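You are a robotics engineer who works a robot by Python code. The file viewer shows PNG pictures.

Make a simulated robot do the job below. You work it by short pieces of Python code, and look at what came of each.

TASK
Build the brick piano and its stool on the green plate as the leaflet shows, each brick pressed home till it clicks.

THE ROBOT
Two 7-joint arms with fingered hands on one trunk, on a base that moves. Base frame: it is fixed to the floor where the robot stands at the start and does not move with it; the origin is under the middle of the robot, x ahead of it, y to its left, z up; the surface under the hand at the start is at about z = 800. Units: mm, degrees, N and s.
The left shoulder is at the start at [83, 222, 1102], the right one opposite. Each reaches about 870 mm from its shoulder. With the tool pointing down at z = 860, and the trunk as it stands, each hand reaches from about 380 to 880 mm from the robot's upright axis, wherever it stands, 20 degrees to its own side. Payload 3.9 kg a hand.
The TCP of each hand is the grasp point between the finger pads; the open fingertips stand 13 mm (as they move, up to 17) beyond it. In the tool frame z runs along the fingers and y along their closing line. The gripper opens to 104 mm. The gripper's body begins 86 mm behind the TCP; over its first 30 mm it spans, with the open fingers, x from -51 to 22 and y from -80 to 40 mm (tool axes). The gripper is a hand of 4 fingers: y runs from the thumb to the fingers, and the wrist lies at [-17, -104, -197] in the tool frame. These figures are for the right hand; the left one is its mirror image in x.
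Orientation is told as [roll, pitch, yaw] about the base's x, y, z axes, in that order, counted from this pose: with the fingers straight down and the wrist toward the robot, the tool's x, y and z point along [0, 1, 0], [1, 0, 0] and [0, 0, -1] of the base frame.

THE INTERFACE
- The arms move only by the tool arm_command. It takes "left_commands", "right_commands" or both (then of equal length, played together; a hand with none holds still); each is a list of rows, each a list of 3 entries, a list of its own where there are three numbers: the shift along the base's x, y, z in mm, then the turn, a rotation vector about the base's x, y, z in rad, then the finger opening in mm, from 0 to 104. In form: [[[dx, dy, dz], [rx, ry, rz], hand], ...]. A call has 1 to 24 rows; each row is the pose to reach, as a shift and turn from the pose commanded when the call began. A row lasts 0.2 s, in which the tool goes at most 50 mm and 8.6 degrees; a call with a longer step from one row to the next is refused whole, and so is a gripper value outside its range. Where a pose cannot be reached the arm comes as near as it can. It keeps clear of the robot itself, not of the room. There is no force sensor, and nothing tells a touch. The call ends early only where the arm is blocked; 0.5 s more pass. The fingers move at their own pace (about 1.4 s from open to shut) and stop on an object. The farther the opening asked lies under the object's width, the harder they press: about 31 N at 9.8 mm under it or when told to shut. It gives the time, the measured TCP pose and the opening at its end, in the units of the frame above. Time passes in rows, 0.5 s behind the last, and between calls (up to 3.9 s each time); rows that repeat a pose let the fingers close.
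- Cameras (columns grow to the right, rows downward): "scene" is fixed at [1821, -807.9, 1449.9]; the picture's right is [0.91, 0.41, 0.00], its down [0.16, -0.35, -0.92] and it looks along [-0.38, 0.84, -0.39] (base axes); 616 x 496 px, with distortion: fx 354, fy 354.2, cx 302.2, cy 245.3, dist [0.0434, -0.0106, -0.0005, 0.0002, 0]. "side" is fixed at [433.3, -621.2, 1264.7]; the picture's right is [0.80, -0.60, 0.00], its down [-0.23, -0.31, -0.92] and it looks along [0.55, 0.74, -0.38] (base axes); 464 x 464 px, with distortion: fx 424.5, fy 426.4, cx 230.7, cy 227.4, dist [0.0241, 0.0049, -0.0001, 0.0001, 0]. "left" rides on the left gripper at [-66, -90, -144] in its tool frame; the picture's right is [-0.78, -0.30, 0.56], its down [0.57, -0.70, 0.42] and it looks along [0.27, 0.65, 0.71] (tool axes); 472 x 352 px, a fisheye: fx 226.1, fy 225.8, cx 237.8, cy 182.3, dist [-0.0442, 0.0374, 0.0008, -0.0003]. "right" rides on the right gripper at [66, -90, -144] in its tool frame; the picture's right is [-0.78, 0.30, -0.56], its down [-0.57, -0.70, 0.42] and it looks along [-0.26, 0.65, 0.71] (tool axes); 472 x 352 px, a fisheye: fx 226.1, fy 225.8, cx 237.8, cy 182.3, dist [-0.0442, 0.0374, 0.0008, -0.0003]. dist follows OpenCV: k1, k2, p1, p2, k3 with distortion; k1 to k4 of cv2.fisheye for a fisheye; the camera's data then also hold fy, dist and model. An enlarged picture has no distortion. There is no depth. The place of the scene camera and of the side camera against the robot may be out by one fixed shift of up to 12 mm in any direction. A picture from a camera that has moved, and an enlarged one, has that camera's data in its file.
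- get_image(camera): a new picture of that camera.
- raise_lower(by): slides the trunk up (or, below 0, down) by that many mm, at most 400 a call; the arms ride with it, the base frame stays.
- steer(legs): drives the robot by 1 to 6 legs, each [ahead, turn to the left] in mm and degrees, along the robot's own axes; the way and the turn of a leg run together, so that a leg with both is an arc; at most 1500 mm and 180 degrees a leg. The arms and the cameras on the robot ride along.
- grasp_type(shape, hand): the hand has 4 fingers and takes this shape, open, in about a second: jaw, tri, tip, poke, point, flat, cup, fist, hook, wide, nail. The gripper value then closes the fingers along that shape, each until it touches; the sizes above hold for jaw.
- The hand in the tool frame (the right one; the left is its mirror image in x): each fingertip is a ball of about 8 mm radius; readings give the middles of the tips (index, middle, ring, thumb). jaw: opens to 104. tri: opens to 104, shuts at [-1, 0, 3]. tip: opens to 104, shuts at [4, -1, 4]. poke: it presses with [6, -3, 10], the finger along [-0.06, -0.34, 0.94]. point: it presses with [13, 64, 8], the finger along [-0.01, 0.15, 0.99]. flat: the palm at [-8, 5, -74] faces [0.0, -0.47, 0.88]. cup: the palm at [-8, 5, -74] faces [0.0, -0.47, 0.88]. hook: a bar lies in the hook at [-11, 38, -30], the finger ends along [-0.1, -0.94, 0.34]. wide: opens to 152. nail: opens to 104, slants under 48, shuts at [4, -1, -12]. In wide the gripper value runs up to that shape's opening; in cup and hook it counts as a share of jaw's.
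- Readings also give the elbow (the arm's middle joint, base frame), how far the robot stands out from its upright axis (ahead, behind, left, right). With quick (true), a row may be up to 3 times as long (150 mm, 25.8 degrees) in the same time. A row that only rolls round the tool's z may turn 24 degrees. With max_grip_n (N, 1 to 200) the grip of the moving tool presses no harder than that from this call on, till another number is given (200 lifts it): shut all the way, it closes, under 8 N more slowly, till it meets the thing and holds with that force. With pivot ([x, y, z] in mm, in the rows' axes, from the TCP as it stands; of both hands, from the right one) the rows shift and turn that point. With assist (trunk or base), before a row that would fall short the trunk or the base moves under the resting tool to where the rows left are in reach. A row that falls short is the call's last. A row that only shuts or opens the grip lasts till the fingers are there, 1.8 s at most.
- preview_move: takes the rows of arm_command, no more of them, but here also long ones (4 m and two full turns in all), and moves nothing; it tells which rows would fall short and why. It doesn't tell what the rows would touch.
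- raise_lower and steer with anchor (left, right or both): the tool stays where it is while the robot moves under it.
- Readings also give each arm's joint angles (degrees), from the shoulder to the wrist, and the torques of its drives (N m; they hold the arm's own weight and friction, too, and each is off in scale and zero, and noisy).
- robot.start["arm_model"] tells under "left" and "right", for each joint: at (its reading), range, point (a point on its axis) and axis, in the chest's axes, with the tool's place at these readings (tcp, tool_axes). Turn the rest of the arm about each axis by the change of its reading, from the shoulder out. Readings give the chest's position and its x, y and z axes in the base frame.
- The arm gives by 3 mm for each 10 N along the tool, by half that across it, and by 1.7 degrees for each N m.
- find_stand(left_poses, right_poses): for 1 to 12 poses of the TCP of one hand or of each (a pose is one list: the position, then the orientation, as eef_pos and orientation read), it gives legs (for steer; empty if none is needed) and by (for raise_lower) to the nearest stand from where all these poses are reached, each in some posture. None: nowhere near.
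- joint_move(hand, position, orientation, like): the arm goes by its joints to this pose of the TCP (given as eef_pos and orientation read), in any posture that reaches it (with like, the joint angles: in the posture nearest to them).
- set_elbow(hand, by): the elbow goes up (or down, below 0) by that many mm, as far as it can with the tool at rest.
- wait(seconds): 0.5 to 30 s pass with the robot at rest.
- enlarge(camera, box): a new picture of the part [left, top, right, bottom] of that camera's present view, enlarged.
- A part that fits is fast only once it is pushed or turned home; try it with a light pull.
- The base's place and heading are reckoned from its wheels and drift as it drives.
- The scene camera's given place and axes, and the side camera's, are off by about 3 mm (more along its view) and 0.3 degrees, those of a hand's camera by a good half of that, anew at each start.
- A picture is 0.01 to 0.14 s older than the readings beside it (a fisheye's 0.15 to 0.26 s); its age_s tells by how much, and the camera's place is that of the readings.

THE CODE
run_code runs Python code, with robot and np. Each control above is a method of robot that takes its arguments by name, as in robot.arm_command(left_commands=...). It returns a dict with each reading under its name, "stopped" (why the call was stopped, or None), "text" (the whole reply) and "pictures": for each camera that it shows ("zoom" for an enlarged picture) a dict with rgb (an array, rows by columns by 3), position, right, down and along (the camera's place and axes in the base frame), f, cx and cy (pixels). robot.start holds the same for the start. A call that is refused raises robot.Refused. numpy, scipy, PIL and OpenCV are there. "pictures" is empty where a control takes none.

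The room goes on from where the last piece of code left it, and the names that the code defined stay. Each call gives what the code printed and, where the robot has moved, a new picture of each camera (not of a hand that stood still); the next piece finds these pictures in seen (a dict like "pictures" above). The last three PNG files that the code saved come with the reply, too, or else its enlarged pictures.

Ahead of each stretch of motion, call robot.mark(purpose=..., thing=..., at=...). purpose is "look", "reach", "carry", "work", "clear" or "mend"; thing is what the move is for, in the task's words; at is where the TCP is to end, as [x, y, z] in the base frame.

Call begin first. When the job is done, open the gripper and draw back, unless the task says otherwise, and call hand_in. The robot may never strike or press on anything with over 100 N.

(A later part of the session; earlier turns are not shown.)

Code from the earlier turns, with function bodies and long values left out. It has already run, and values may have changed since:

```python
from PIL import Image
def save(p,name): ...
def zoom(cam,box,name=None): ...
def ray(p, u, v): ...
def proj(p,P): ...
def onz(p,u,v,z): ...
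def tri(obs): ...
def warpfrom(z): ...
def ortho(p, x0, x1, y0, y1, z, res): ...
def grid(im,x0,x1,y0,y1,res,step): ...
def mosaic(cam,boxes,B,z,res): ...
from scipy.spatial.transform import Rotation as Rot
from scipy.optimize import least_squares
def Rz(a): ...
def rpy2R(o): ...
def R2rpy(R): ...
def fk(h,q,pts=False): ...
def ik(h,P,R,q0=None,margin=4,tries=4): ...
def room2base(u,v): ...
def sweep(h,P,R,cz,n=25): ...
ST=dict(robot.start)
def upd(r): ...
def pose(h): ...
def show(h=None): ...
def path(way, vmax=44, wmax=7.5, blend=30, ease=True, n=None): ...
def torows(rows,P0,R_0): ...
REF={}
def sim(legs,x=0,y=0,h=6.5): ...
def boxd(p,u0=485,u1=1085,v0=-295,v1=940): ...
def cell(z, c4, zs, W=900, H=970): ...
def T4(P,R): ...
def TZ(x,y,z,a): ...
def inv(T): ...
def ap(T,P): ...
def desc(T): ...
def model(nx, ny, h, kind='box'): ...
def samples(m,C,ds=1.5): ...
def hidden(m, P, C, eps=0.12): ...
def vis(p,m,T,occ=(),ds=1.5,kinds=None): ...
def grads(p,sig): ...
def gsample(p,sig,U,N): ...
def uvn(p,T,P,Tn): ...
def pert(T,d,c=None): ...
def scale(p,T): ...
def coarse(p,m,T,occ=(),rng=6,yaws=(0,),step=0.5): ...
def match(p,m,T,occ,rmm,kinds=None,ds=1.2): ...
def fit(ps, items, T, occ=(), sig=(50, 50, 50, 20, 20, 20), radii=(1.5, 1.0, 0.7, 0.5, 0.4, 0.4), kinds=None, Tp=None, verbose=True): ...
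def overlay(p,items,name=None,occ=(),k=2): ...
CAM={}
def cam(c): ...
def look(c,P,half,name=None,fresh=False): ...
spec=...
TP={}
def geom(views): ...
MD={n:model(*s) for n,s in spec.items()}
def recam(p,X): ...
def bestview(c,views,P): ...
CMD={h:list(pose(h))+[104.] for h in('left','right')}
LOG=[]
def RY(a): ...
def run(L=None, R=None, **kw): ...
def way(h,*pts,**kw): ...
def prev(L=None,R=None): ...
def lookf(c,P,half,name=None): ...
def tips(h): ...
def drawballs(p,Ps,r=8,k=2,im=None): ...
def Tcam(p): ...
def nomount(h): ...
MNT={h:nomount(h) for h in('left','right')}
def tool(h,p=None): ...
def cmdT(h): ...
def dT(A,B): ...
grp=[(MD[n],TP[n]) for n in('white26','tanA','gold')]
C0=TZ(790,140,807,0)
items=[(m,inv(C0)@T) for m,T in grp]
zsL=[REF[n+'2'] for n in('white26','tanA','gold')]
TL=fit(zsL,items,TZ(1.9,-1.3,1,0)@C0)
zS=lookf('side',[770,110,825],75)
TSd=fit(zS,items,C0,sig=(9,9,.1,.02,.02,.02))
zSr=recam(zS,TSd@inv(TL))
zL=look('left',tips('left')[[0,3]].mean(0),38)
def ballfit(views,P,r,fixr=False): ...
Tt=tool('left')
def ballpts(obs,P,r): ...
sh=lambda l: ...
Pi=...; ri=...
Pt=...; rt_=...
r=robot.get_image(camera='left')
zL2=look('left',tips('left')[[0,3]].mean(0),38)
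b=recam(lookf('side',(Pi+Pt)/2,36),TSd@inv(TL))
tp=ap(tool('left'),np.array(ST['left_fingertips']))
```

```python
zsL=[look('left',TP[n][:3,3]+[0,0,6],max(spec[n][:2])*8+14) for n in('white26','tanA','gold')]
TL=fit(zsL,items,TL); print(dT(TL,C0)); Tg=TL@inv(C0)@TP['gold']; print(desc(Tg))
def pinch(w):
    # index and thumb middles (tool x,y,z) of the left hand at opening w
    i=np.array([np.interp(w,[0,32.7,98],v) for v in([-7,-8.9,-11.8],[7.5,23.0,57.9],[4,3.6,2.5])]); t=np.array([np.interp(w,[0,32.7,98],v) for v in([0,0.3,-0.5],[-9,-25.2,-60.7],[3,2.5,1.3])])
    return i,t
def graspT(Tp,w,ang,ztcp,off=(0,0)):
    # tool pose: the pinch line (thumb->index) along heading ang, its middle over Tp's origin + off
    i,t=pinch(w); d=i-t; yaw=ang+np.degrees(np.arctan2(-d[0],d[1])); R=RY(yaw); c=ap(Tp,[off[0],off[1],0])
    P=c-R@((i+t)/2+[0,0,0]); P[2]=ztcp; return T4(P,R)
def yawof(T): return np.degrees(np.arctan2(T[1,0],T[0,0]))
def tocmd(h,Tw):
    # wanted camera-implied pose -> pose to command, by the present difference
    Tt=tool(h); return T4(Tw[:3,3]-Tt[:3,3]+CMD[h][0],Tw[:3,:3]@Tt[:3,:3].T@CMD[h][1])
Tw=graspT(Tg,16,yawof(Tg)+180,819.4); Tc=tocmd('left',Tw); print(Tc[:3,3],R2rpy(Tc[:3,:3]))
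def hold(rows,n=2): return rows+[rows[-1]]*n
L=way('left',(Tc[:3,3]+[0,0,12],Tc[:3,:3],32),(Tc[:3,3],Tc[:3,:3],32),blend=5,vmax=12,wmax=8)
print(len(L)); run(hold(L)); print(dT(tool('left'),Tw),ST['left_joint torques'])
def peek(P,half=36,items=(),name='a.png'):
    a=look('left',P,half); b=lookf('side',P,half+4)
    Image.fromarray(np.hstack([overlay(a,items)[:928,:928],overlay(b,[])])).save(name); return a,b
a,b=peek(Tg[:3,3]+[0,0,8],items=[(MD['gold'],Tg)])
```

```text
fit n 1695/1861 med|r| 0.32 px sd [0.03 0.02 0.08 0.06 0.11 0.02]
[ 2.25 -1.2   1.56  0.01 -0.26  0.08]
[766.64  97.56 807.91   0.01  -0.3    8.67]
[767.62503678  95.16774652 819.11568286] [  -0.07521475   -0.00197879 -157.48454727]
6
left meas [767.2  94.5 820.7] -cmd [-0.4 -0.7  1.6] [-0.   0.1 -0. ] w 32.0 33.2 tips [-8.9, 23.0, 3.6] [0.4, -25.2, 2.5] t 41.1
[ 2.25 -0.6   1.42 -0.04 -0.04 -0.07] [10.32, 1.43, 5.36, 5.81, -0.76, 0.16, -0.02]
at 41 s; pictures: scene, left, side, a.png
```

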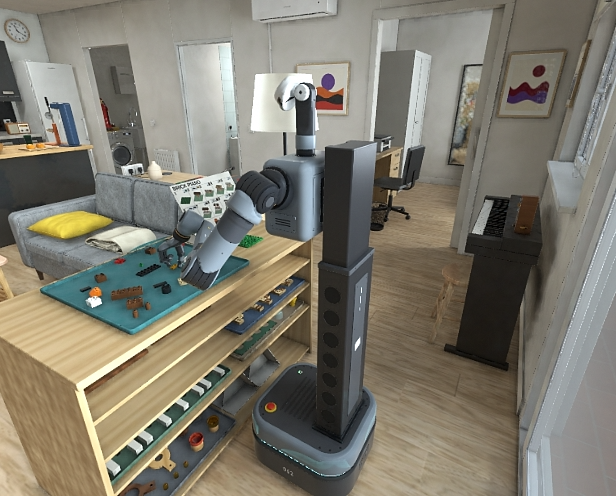

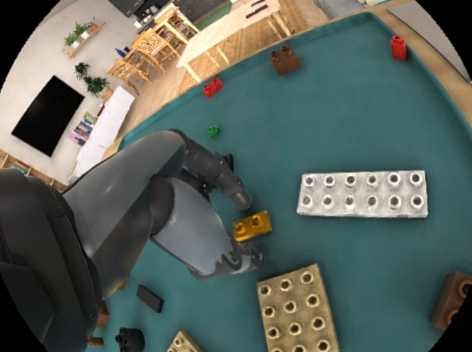

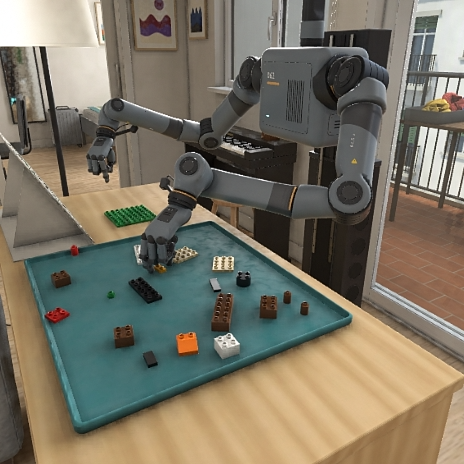

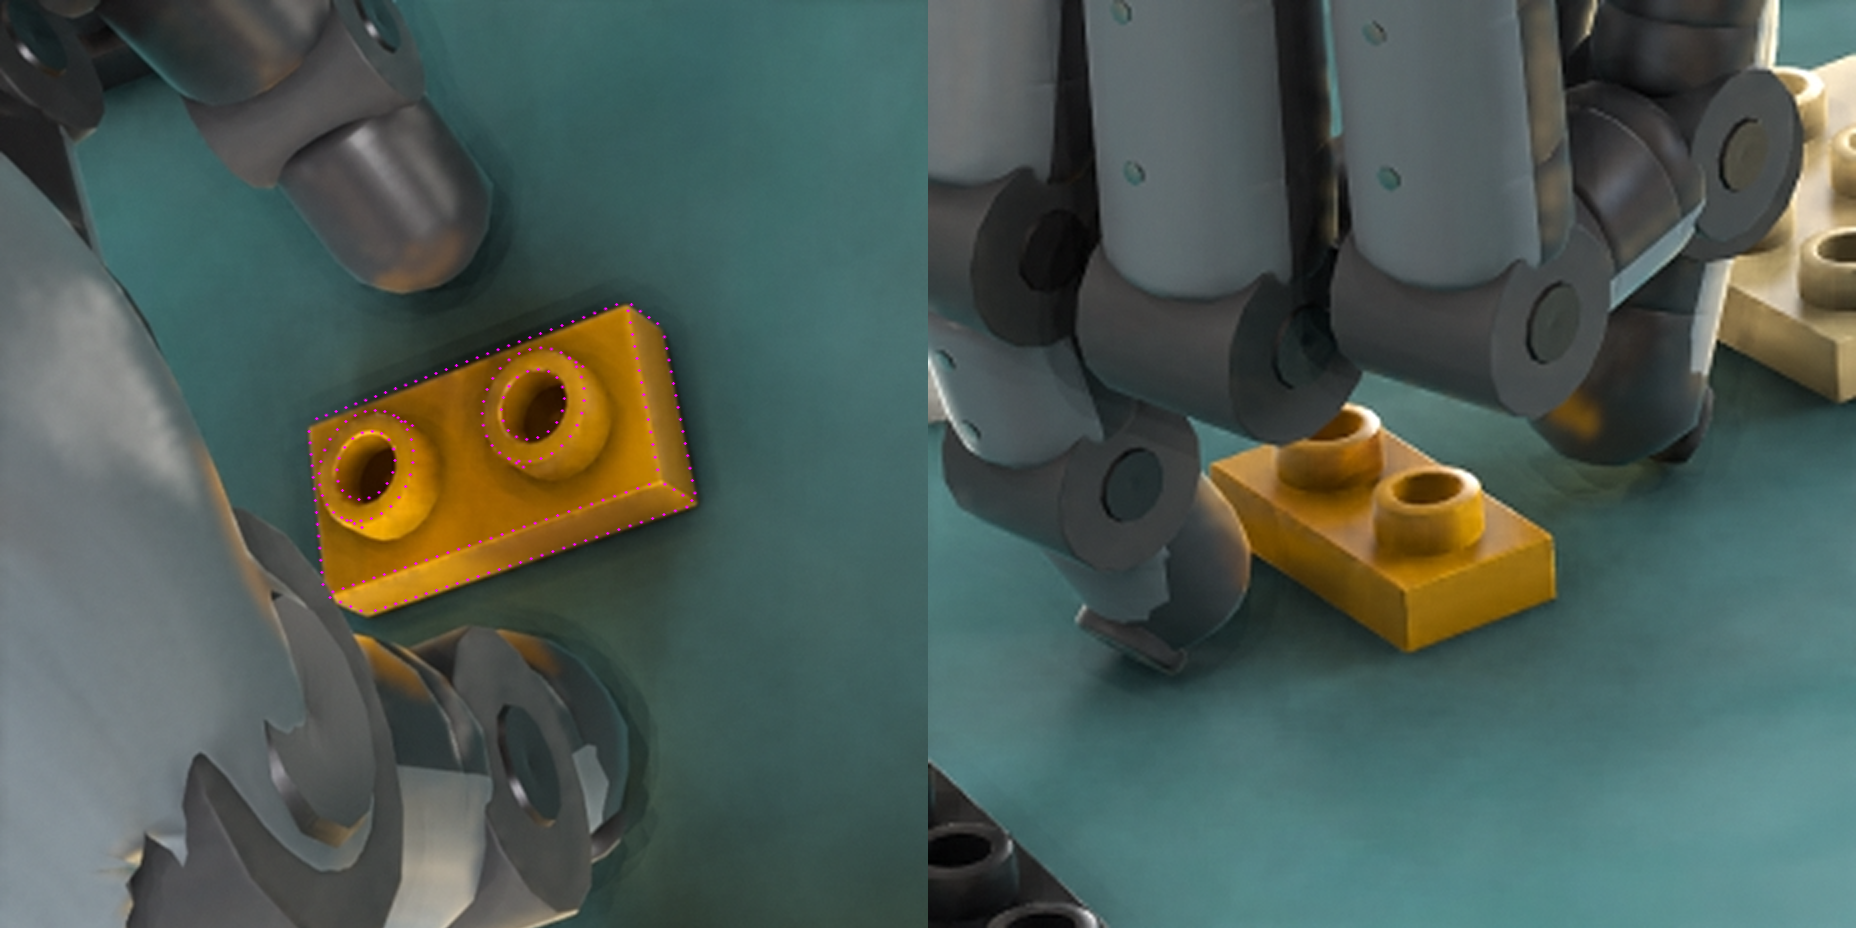

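```python
zsL=[look('left',TP[n][:3,3]+[0,0,6],max(spec[n][:2])*8+14) for n in('white26','tanA','gold')]
TL2=fit(zsL,items,TL); print('group seen shifted by',dT(TL2,TL))
Tt=TL@inv(TL2)@tool('left'); print('true tool minus wanted',dT(Tt,Tw))
Tg2=TL2@inv(C0)@TP['gold']; print(ap(inv(Tg2)@tool('left'),np.array(ST['left_fingertips'])[[0,3]]))
print([l[6]['left_joint torques'] for l in LOG if l[0]=='left'])
```

```text
fit n 1891/1999 med|r| 0.37 px sd [0.02 0.02 0.05 0.07 0.08 0.02]
group seen shifted by [-0.01  0.23 -0.17 -0.01 -0.04  0.24]
true tool minus wanted [ 2.08 -0.73  1.61 -0.03 -0.   -0.31]
[[-22.40675428  -1.90067092   9.60561316]
 [ 26.62307121   0.61002454  10.44978212]]
[[11.42, 4.57, 7.18, 6.37, -1.31, 0.64, 0.04], [10.32, 1.43, 5.36, 5.81, -0.76, 0.16, -0.02]]
at 41 s; pictures: 152_zoom.png, 153_zoom.png, 154_zoom.png
```

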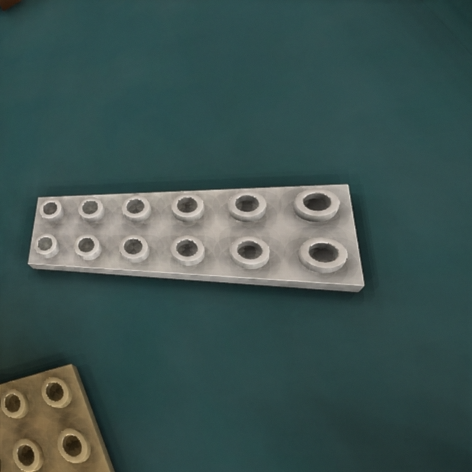

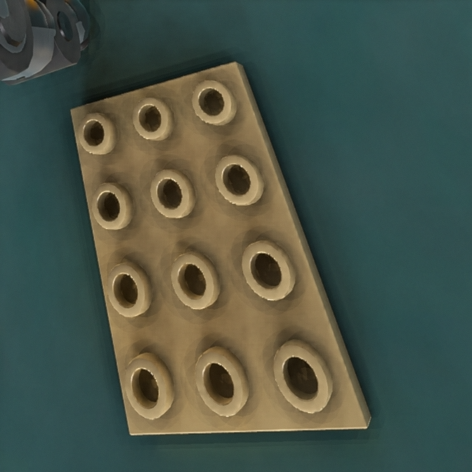

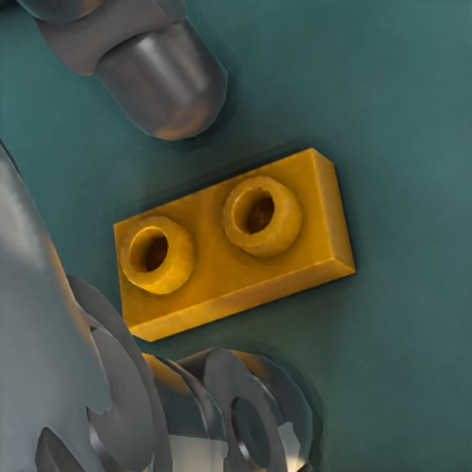

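```python
P,R_,w=CMD['left']
run([(P,R_,0)],max_grip_n=10)
print(dT(tool('left'),Tw),ST['left_joint torques'])
a,b=peek(Tg[:3,3]+[0,0,8],items=[(MD['gold'],Tg)])
```

```text
left meas [767.3  94.8 820.8] -cmd [-0.3 -0.4  1.7] [ 0.  0. -0.] w 0 22.2 tips [-7.7, 17.3, 4.4] [0.0, -19.9, 4.1] t 41.8
[ 2.37 -0.3   1.58  0.02 -0.09 -0.13] [9.31, 2.44, 4.84, 5.21, -0.5, 0.1, -0.06]
at 42 s; pictures: scene, left, side, a.png
```

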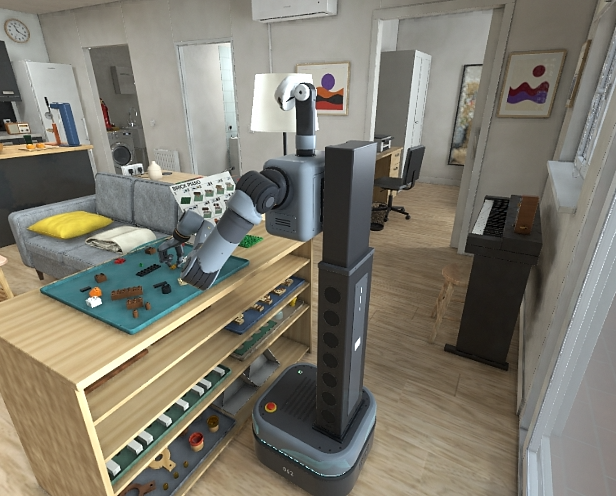

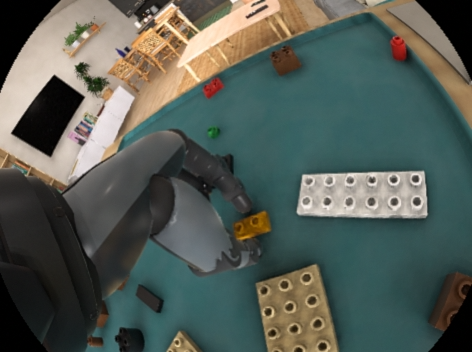

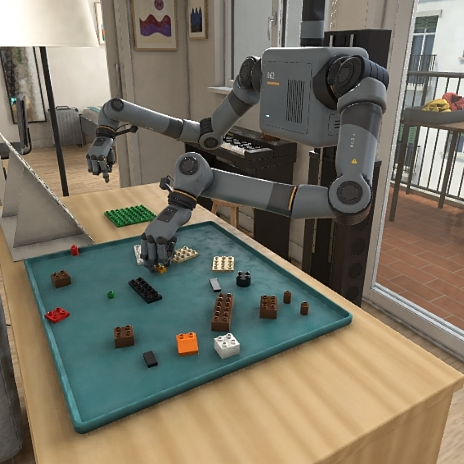

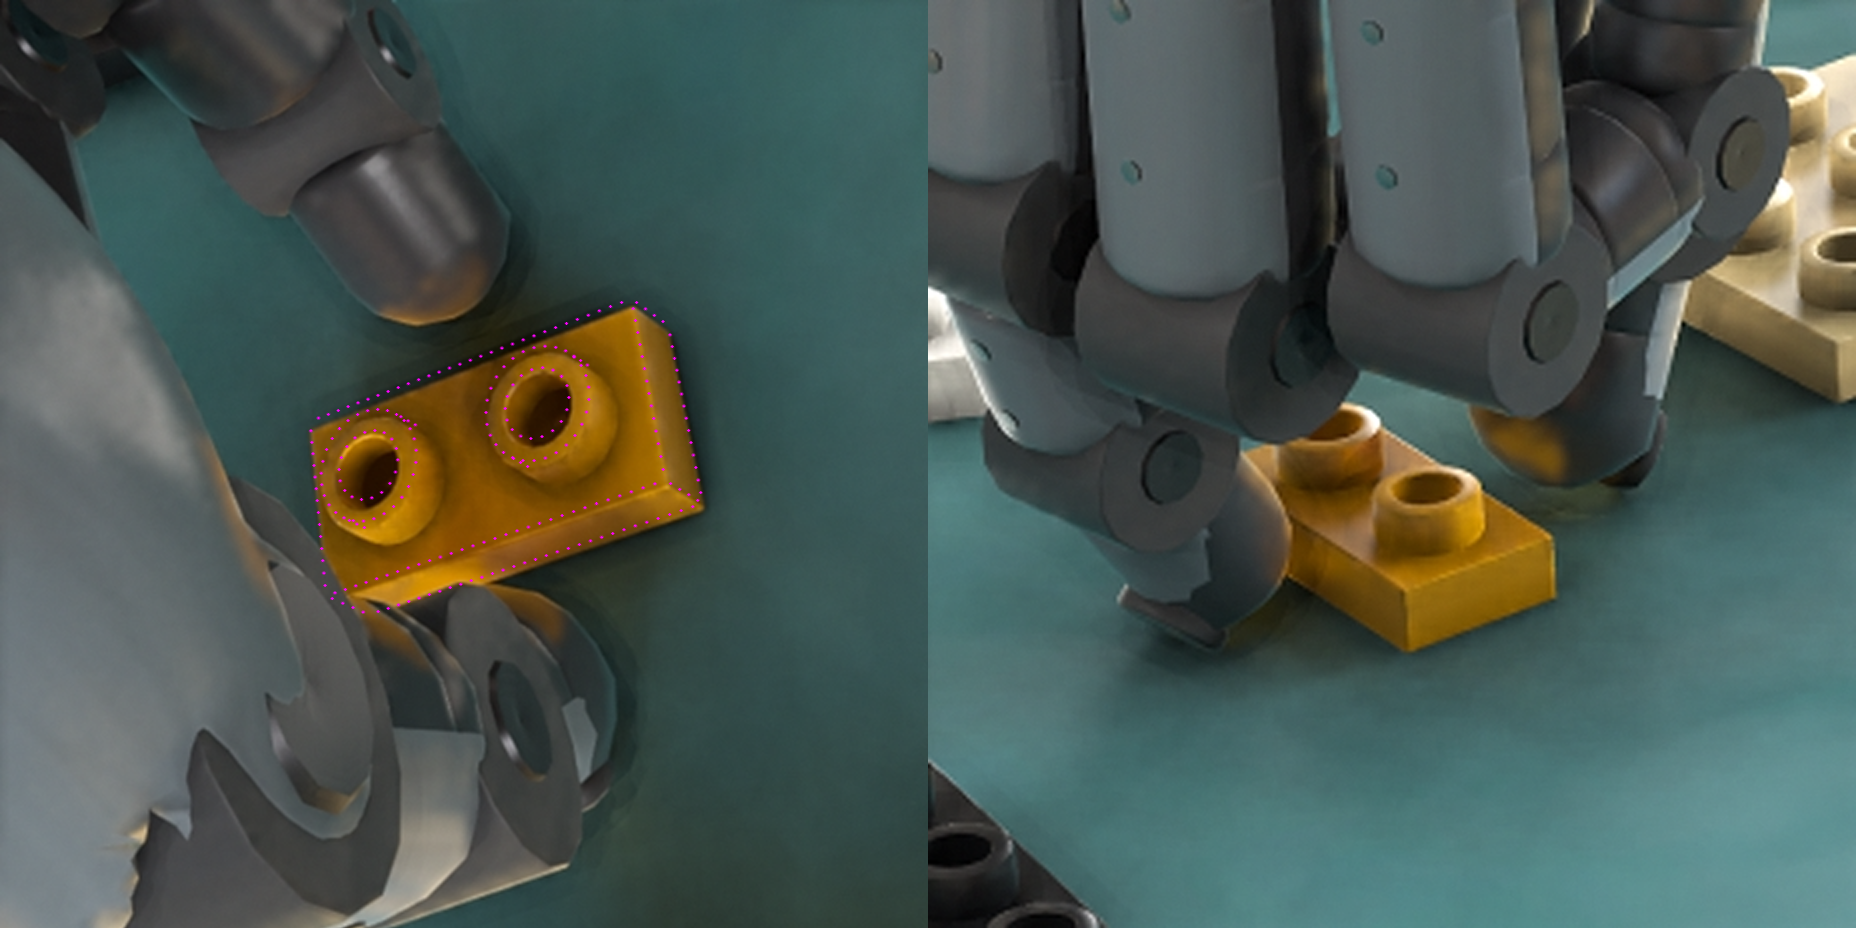

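```python
run([(P,R_,0)]*4)
print(dT(tool('left'),Tw),ST['left_joint torques'])
a,b=peek(Tg[:3,3]+[0,0,8],items=[(MD['gold'],Tg)])
```

```text
left meas [767.8  95.2 822. ] -cmd [0.2 0.  2.9] [-0.   0.1 -0.1] w 0 0.0 tips [-6.6, 1.4, 3.6] [2.2, -6.0, 1.6] t 43.1
[ 1.73  2.81  3.33 -0.04  0.07 -0.28] [8.5, 2.89, 4.93, 4.05, -0.38, -0.22, -0.18]
at 43 s; pictures: scene, left, side, a.png
```

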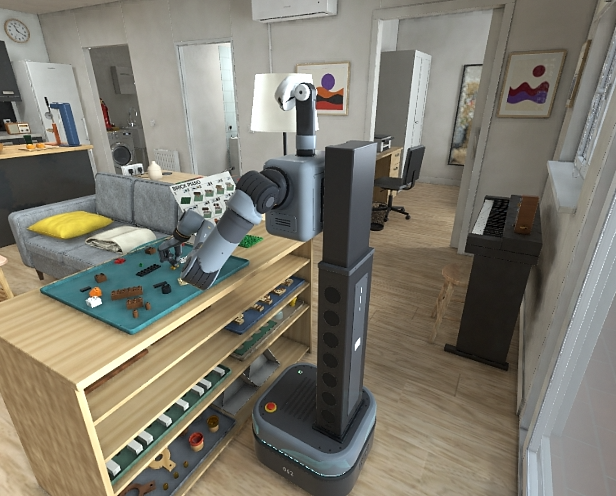

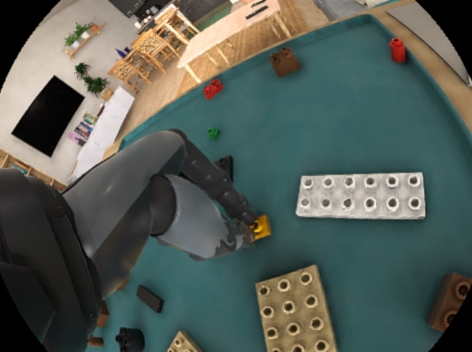

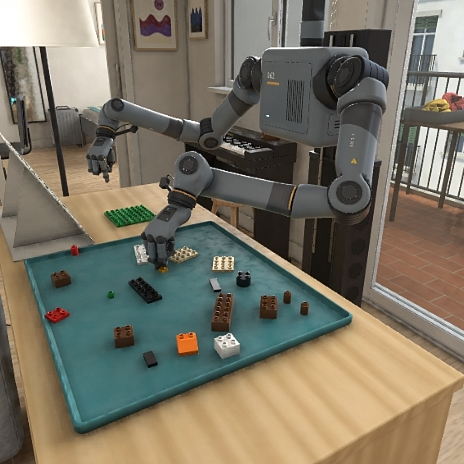

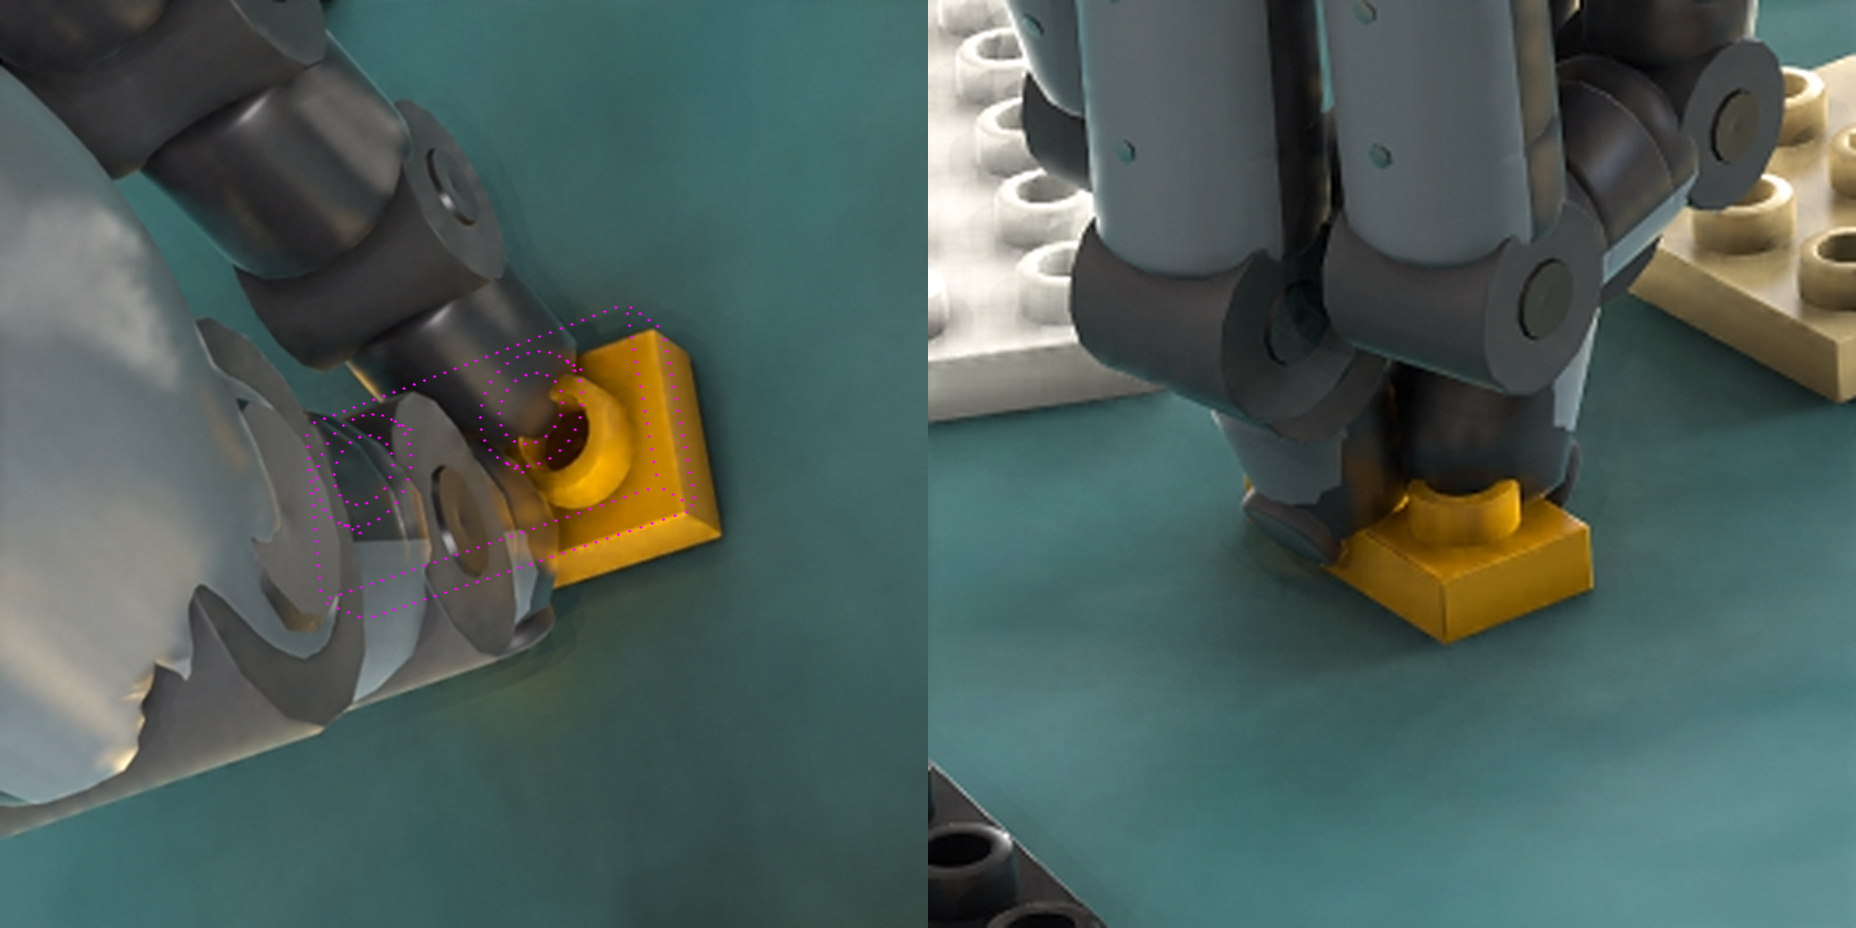

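```python
robot.mark(purpose='mend',thing='yellow 1x2 plate',at=[769,96,818])
P,R_,w=CMD['left']
run([(P+[0,0,5],R_,0),(P+[0,0,8],R_,20),(P+[0,0,8],R_,28),(P+[0,0,8],R_,28),(P+[0,0,8],R_,28),(P+[0,0,8],R_,28)])
print(dT(tool('left'),cmdT('left')),ST['left_joint torques'])
a=look('left',Tg[:3,3]+[0,0,6],30); T=coarse(a,MD['gold'],Tg,rng=5,yaws=(-4,-2,0,2,4)); Tg=fit(a,MD['gold'],T,sig=(9,9,.1,.1,.1,9)); print(desc(Tg))
a,b=peek(Tg[:3,3]+[0,0,8],items=[(MD['gold'],Tg)])
```

```text
left meas [768.2  93.9 826.4] -cmd [ 0.6 -1.3 -0.7] [-0.1 -0.  -0. ] w 28 28.2 tips [-9.3, 21.1, 4.3] [0.2, -21.7, 2.9] t 45.0
[ 1.67 -1.24  2.06 -0.23 -0.13  0.13] [11.84, 1.82, 6.1, 7.09, -1.23, 0.3, 0.02]
  fit n 17/206 med|r| 0.62 px sd [0.2  0.33 0.1  0.1  0.1  1.02]
[767.02  98.46 807.91   0.01  -0.3    8.89]
at 45 s; pictures: scene, left, side, a.png
```

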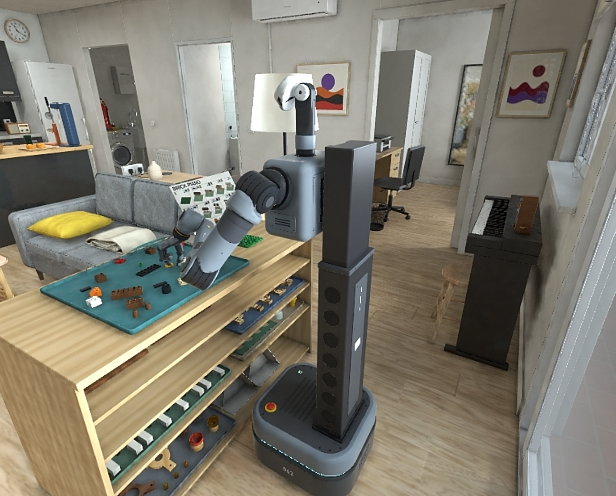

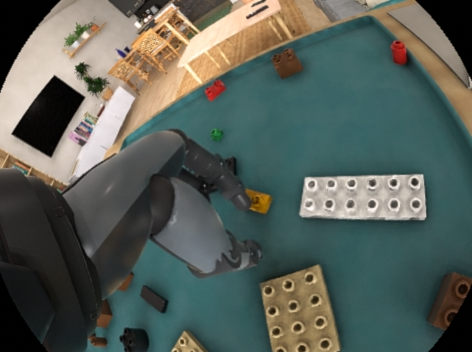

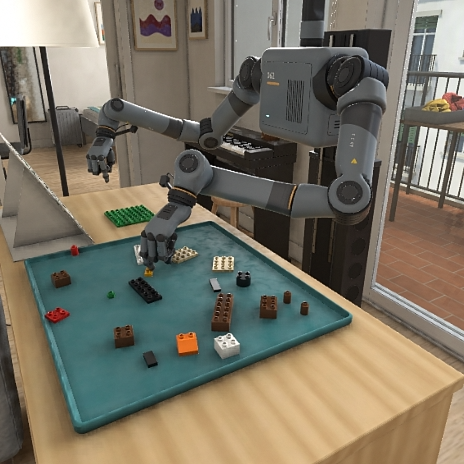

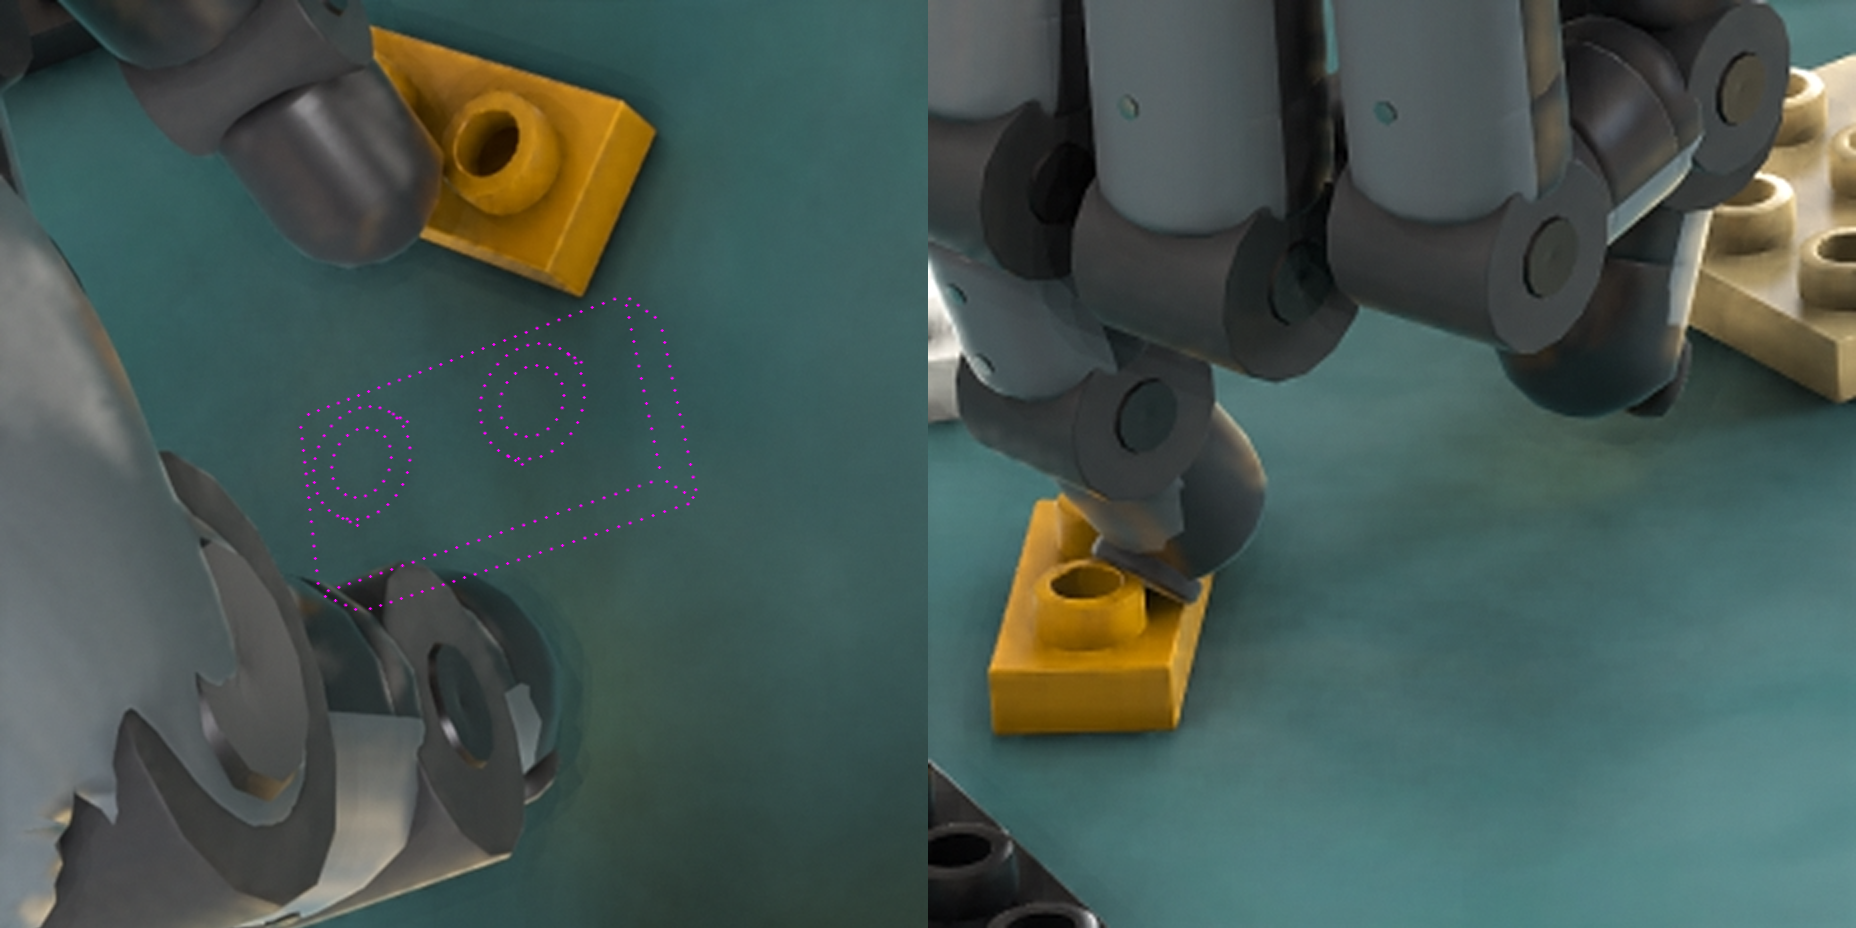

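```python
# world model: tray parts in the frame of the last good left view
Xw=TL@inv(C0); Xw=T4(Xw[:3,3]+Xw[:3,:3]@C0[:3,3]-C0[:3,3],np.eye(3))
W={n:TZ(*(TP[n][:2,3]+Xw[:2,3]),807.9,yawof(TP[n])) for n in spec}
def reg(h,names,verbose=True,sig=(5,5,5,.5,.5,.5),ext=14):
    # correction X (seen = X @ world) from static parts; returns true tool pose
    c=np.mean([W[n][:3,3] for n in names],0); C=TZ(*c,0); it=[(MD[n],inv(C)@W[n]) for n in names]
    zs=[look(h,W[n][:3,3]+[0,0,MD[n]['h']*.7],max(MD[n]['nx'],MD[n]['ny'])*8+ext) for n in names]
    T=coarse(zs[0],MD[names[0]],W[names[0]],rng=4); T=fit(zs,it,T@inv(W[names[0]])@C,sig=sig,Tp=C,verbose=verbose); X=T@inv(C)
    Tt=inv(X)@tool(h); reg.X=X
    if verbose: print('  true-camimplied',dT(Tt,tool(h)),'true-cmd',dT(Tt,cmdT(h)),'true-read',dT(Tt,T4(*pose(h))))
    return Tt
Tt=reg('left',['white26','tanA'])
a=recam(look('left',[743,100,812],34),reg.X); b=lookf('side',[743,100,812],40)
T=coarse(a,MD['gold'],TZ(743,100,807.9,-28),rng=9,yaws=range(-12,13,4)); T=fit(a,MD['gold'],T,sig=(9,9,.1,.1,.1,9)); print(desc(T)); W['gold']=T
overlay(a,[(MD['gold'],T)],'a.png')
for l in LOG:
    if l[0]=='left':
        s=l[6]; p,r=fk('left',s['left_joint angles']); Rb=Rz(176.8); print((Rb@p+[1348.4,228.1,1196.5]-l[1]).round(1),(l[4]-l[1]).round(1),s['chest position'])
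```

```text
fit n 1356/1816 med|r| 0.54 px sd [0.03 0.04 0.09 0.16 0.16 0.03]
  true-camimplied [-0.22 -1.01 -0.83 -0.4  -1.47 -0.25] true-cmd [ 1.45 -2.26  1.23 -0.63 -1.6  -0.13] true-read [ 0.88 -0.99  1.94 -0.56 -1.57 -0.11]
  fit n 142/204 med|r| 0.72 px sd [0.08 0.08 0.1  0.1  0.1  0.31]
[739.73  95.83 807.9    0.    -0.02 -29.71]
[-1.4  2.4 -0.5] [-1.6  0.7  0.9] [1348.4, 228.1, 1196.5]
[-0.3  0.3  1.2] [-0.4 -0.7  1.6] [1348.6, 228.0, 1196.8]
[-0.5  1.7  1.8] [-0.3 -0.4  1.7] [1348.7, 227.9, 1196.7]
[-0.8  2.2  3.1] [0.2 0.  2.9] [1349.0, 228.3, 1196.7]
[ 0.7  1.5 -0.1] [ 0.6 -1.3 -0.7] [1348.1, 227.8, 1196.7]
at 45 s; pictures: a.png
```

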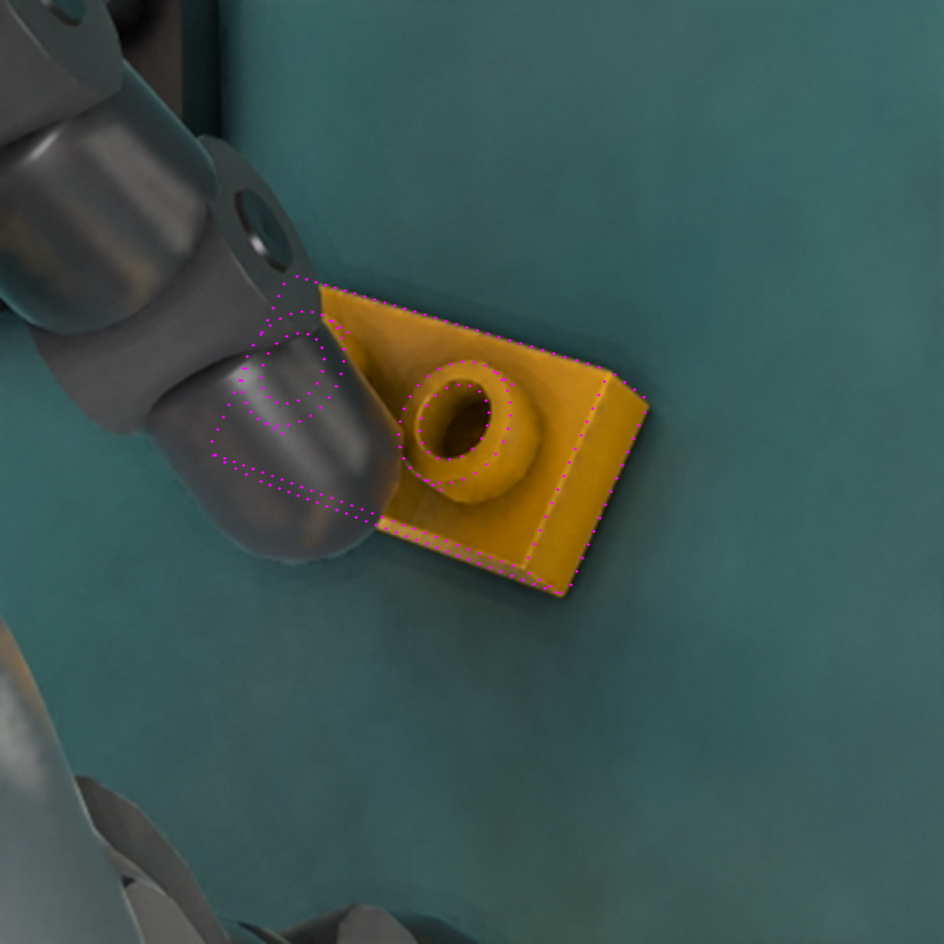

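```python
ims=[]
for n in('white26','tanA'):
    z=look('left',W[n][:3,3]+[0,0,5],max(MD[n]['nx'],MD[n]['ny'])*8+14)
    T=coarse(z,MD[n],W[n],rng=5); T=fit(z,MD[n],T,sig=(9,9,9,.5,.5,3),radii=(2,1.5,1,1,.7,.5,.4,.4),Tp=W[n]); print(n,dT(T,W[n])); ims.append(overlay(z,[(MD[n],T)]))
Image.fromarray(np.hstack(ims)).save('a.png')
```

```text
fit n 763/808 med|r| 0.26 px sd [0.09 0.04 0.18 0.25 0.32 0.11]
white26 [-0.22  0.87  2.8  -0.13  0.34  0.25]
  fit n 700/753 med|r| 0.26 px sd [0.04 0.06 0.14 0.21 0.22 0.08]
tanA [-0.2   1.18  3.1  -0.3   0.12  0.05]
at 45 s; pictures: a.png
```

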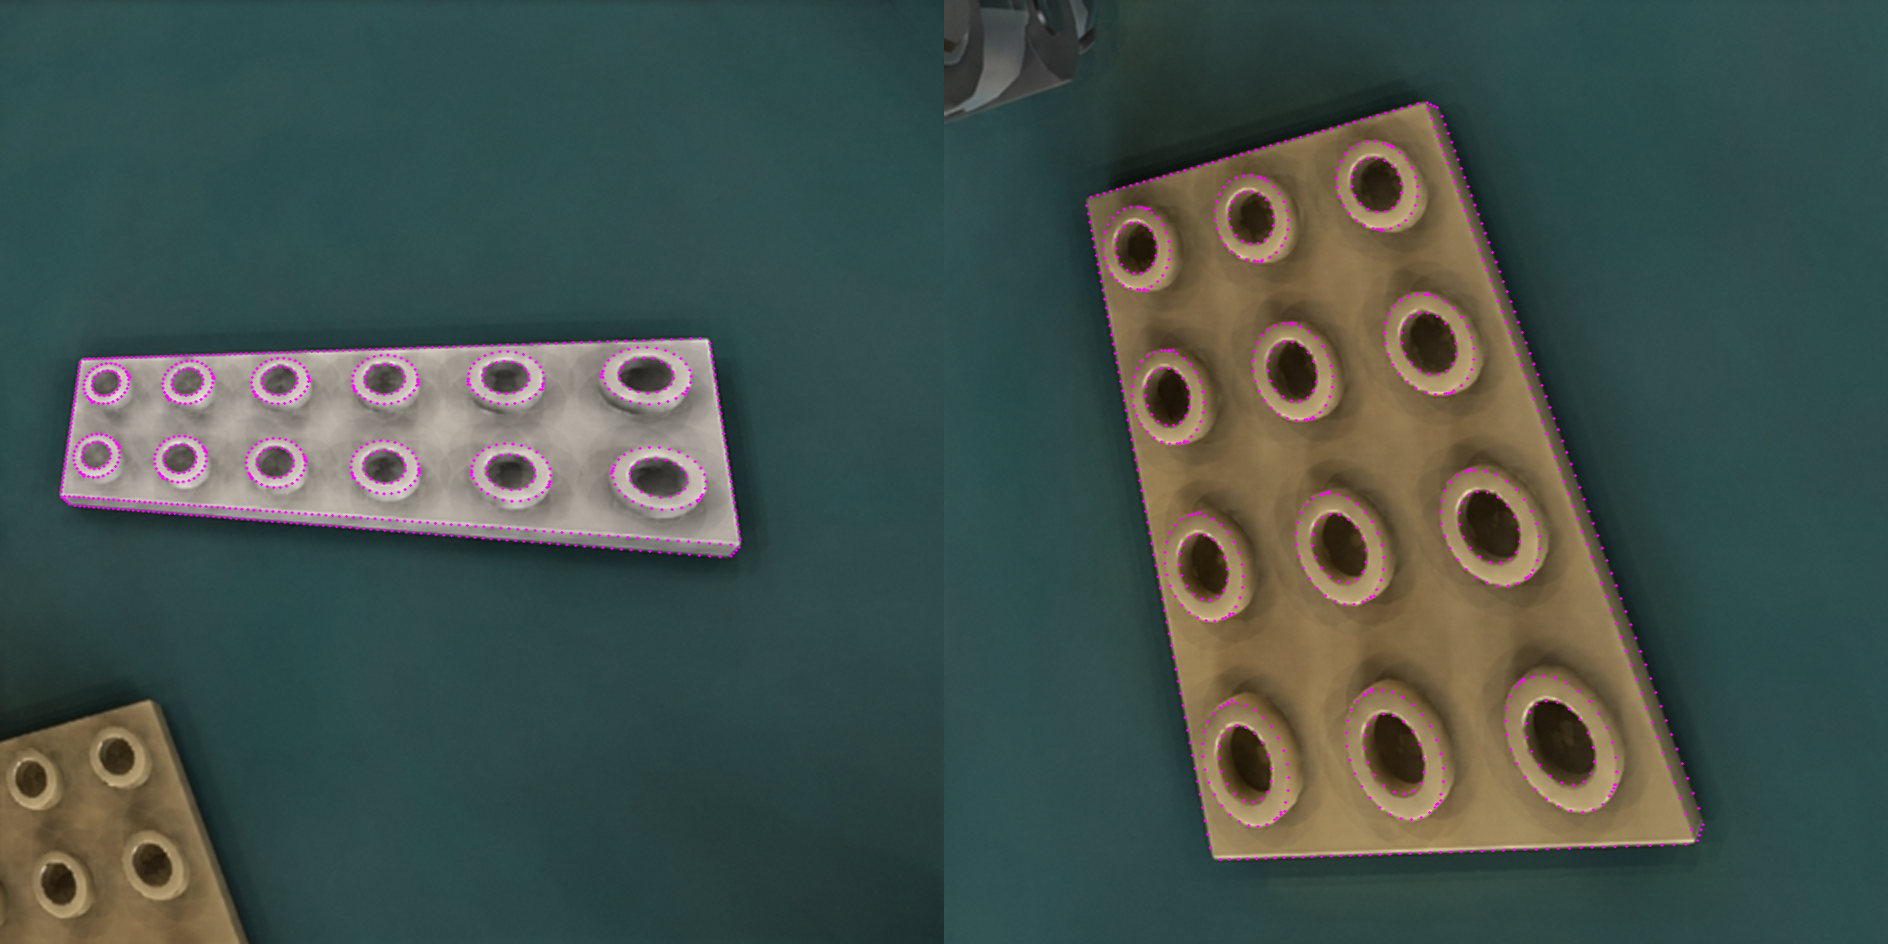

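```python
RAD=(2,1.5,1,1,.7,.5,.4,.4)
BIAS={'left':np.array([1.5,-1.5,-0.2]),'right':np.zeros(3)}   # true minus reading
def readT(h):
    P,R=pose(h); return T4(P+BIAS[h],R)
def ascam(h,z,Tt):
    # the picture z as seen from the true tool pose Tt
    q=dict(z); C=Tt@MNT[h]; q['position']=C[:3,3].copy(); q['right'],q['down'],q['along']=C[:3,0].copy(),C[:3,1].copy(),C[:3,2].copy(); return q
def reg(h,names,verbose=True,sig=(2,2,2,.25,.25,.25),ext=14,occ=()):
    T0=readT(h); T0[:3,:3]=tool(h)[:3,:3]; off=tool(h)[:3,3]-T0[:3,3]
    c=np.mean([W[n][:3,3] for n in names],0); C=TZ(*c,0); it=[(MD[n],inv(C)@W[n]) for n in names]
    zs=[ascam(h,look(h,W[n][:3,3]+[0,0,MD[n]['h']*.7]+off,max(MD[n]['nx'],MD[n]['ny'])*8+ext),T0) for n in names]
    T=coarse(zs[0],MD[names[0]],W[names[0]],occ=occ,rng=3.5); T=fit(zs,it,T@inv(W[names[0]])@C,occ=occ,sig=sig,Tp=C,verbose=verbose,radii=RAD); X=T@inv(C)
    Tt=inv(X)@T0; reg.z=[ascam(h,z,Tt) for z in zs]; TRUE[h]=Tt
    if verbose: print('  true-camimplied',dT(Tt,tool(h)),'true-cmd',dT(Tt,cmdT(h)),'true-read',dT(Tt,T4(*pose(h))))
    return Tt
TRUE={}
def lookT(h,P,half):
    off=tool(h)[:3,3]-TRUE[h][:3,3]; return ascam(h,look(h,np.array(P)+off,half),TRUE[h])
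Tt=reg('left',['white26','tanA'])
a=lookT('left',[741,97,812],30)
T=coarse(a,MD['gold'],W['gold'],rng=4,yaws=range(-4,5,2)); T=fit(a,MD['gold'],T,sig=(9,9,.1,.1,.1,9),radii=RAD); print(desc(T)); W['gold']=T
overlay(a,[(MD['gold'],T)],'b.png')
def pinch(w):
    ws=[0,22.2,28.2,33,98]
    i=np.array([np.interp(w,ws,v) for v in([-7,-8,-8.7,-8.9,-11.8],[7.5,17.3,21,23.0,57.9],[4,4.4,4.2,3.6,2.5])]); t=np.array([np.interp(w,ws,v) for v in([0,0,.2,0.3,-0.5],[-9,-19.9,-22,-25.2,-60.7],[3,4.1,2.9,2.5,1.3])])
    return i,t
Tw=graspT(W['gold'],15,yawof(W['gold'])+180,816.3); Pc=Tw[:3,3]-[1.2,-2.0,0]; Rc=Tw[:3,:3]; print(Pc,R2rpy(Rc))
P,R_,w=CMD['left']
L=way('left',(P+[0,0,9],R_,28),(np.r_[Pc[:2],836],Rc,28),blend=4,vmax=20,wmax=8)+[(np.r_[Pc[:2],z],Rc,28) for z in(828,821,817.5,816.3)]
run(hold(L,1))
Tt=reg('left',['white26','tanA']); print(ap(inv(W['gold'])@Tt,np.array(ST['left_fingertips'])[[0,3]]),ST['left_joint torques'])
def peek(P,half=36,items=(),name='a.png'):
    a=lookT('left',P,half); b=lookf('side',np.array(P)-[2,-1,1.4],half+4)
    Image.fromarray(np.hstack([overlay(a,items)[:928,:928],overlay(b,[])])).save(name); return a,b
a,b=peek(W['gold'][:3,3]+[0,0,8],items=[(MD['gold'],W['gold'])])
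```

```text
fit n 1700/1807 med|r| 0.28 px sd [0.02 0.03 0.06 0.11 0.1  0.02]
  true-camimplied [ 0.06 -0.99 -2.98  0.22  0.05 -0.15] true-cmd [ 1.73 -2.24 -0.92 -0.01 -0.08 -0.02] true-read [ 1.16 -0.97 -0.21  0.06 -0.05 -0.  ]
  fit n 148/204 med|r| 0.66 px sd [0.07 0.08 0.1  0.1  0.1  0.25]
[740.26  96.54 807.87   0.01  -0.03 -29.54]
[736.95766188  95.13858426 816.3       ] [  0.           0.         164.59642986]
left meas [737.1  94.  821.3] -cmd [ 0.1 -1.1  5. ] [0.1 0.3 0.1] w 28 28.9 tips [-9.3, 21.1, 4.3] [-0.4, -22.3, 3.5] t 47.5
  fit n 1494/1557 med|r| 0.27 px sd [0.03 0.04 0.1  0.1  0.12 0.03]
  true-camimplied [ 0.88 -0.32 -0.91  0.05 -0.01 -0.09] true-cmd [ 1.79 -2.6   3.93  0.04  0.28 -0.1 ] true-read [ 1.65 -1.46 -1.07 -0.04 -0.01 -0.21]
[[-22.07682414  -0.32732718   8.16214311]
 [ 22.1896343    1.56092915   8.73235767]] [8.63, 3.78, 4.11, 3.93, -0.28, 0.04, -0.07]
at 48 s; pictures: scene, left, side, b.png, a.png
```

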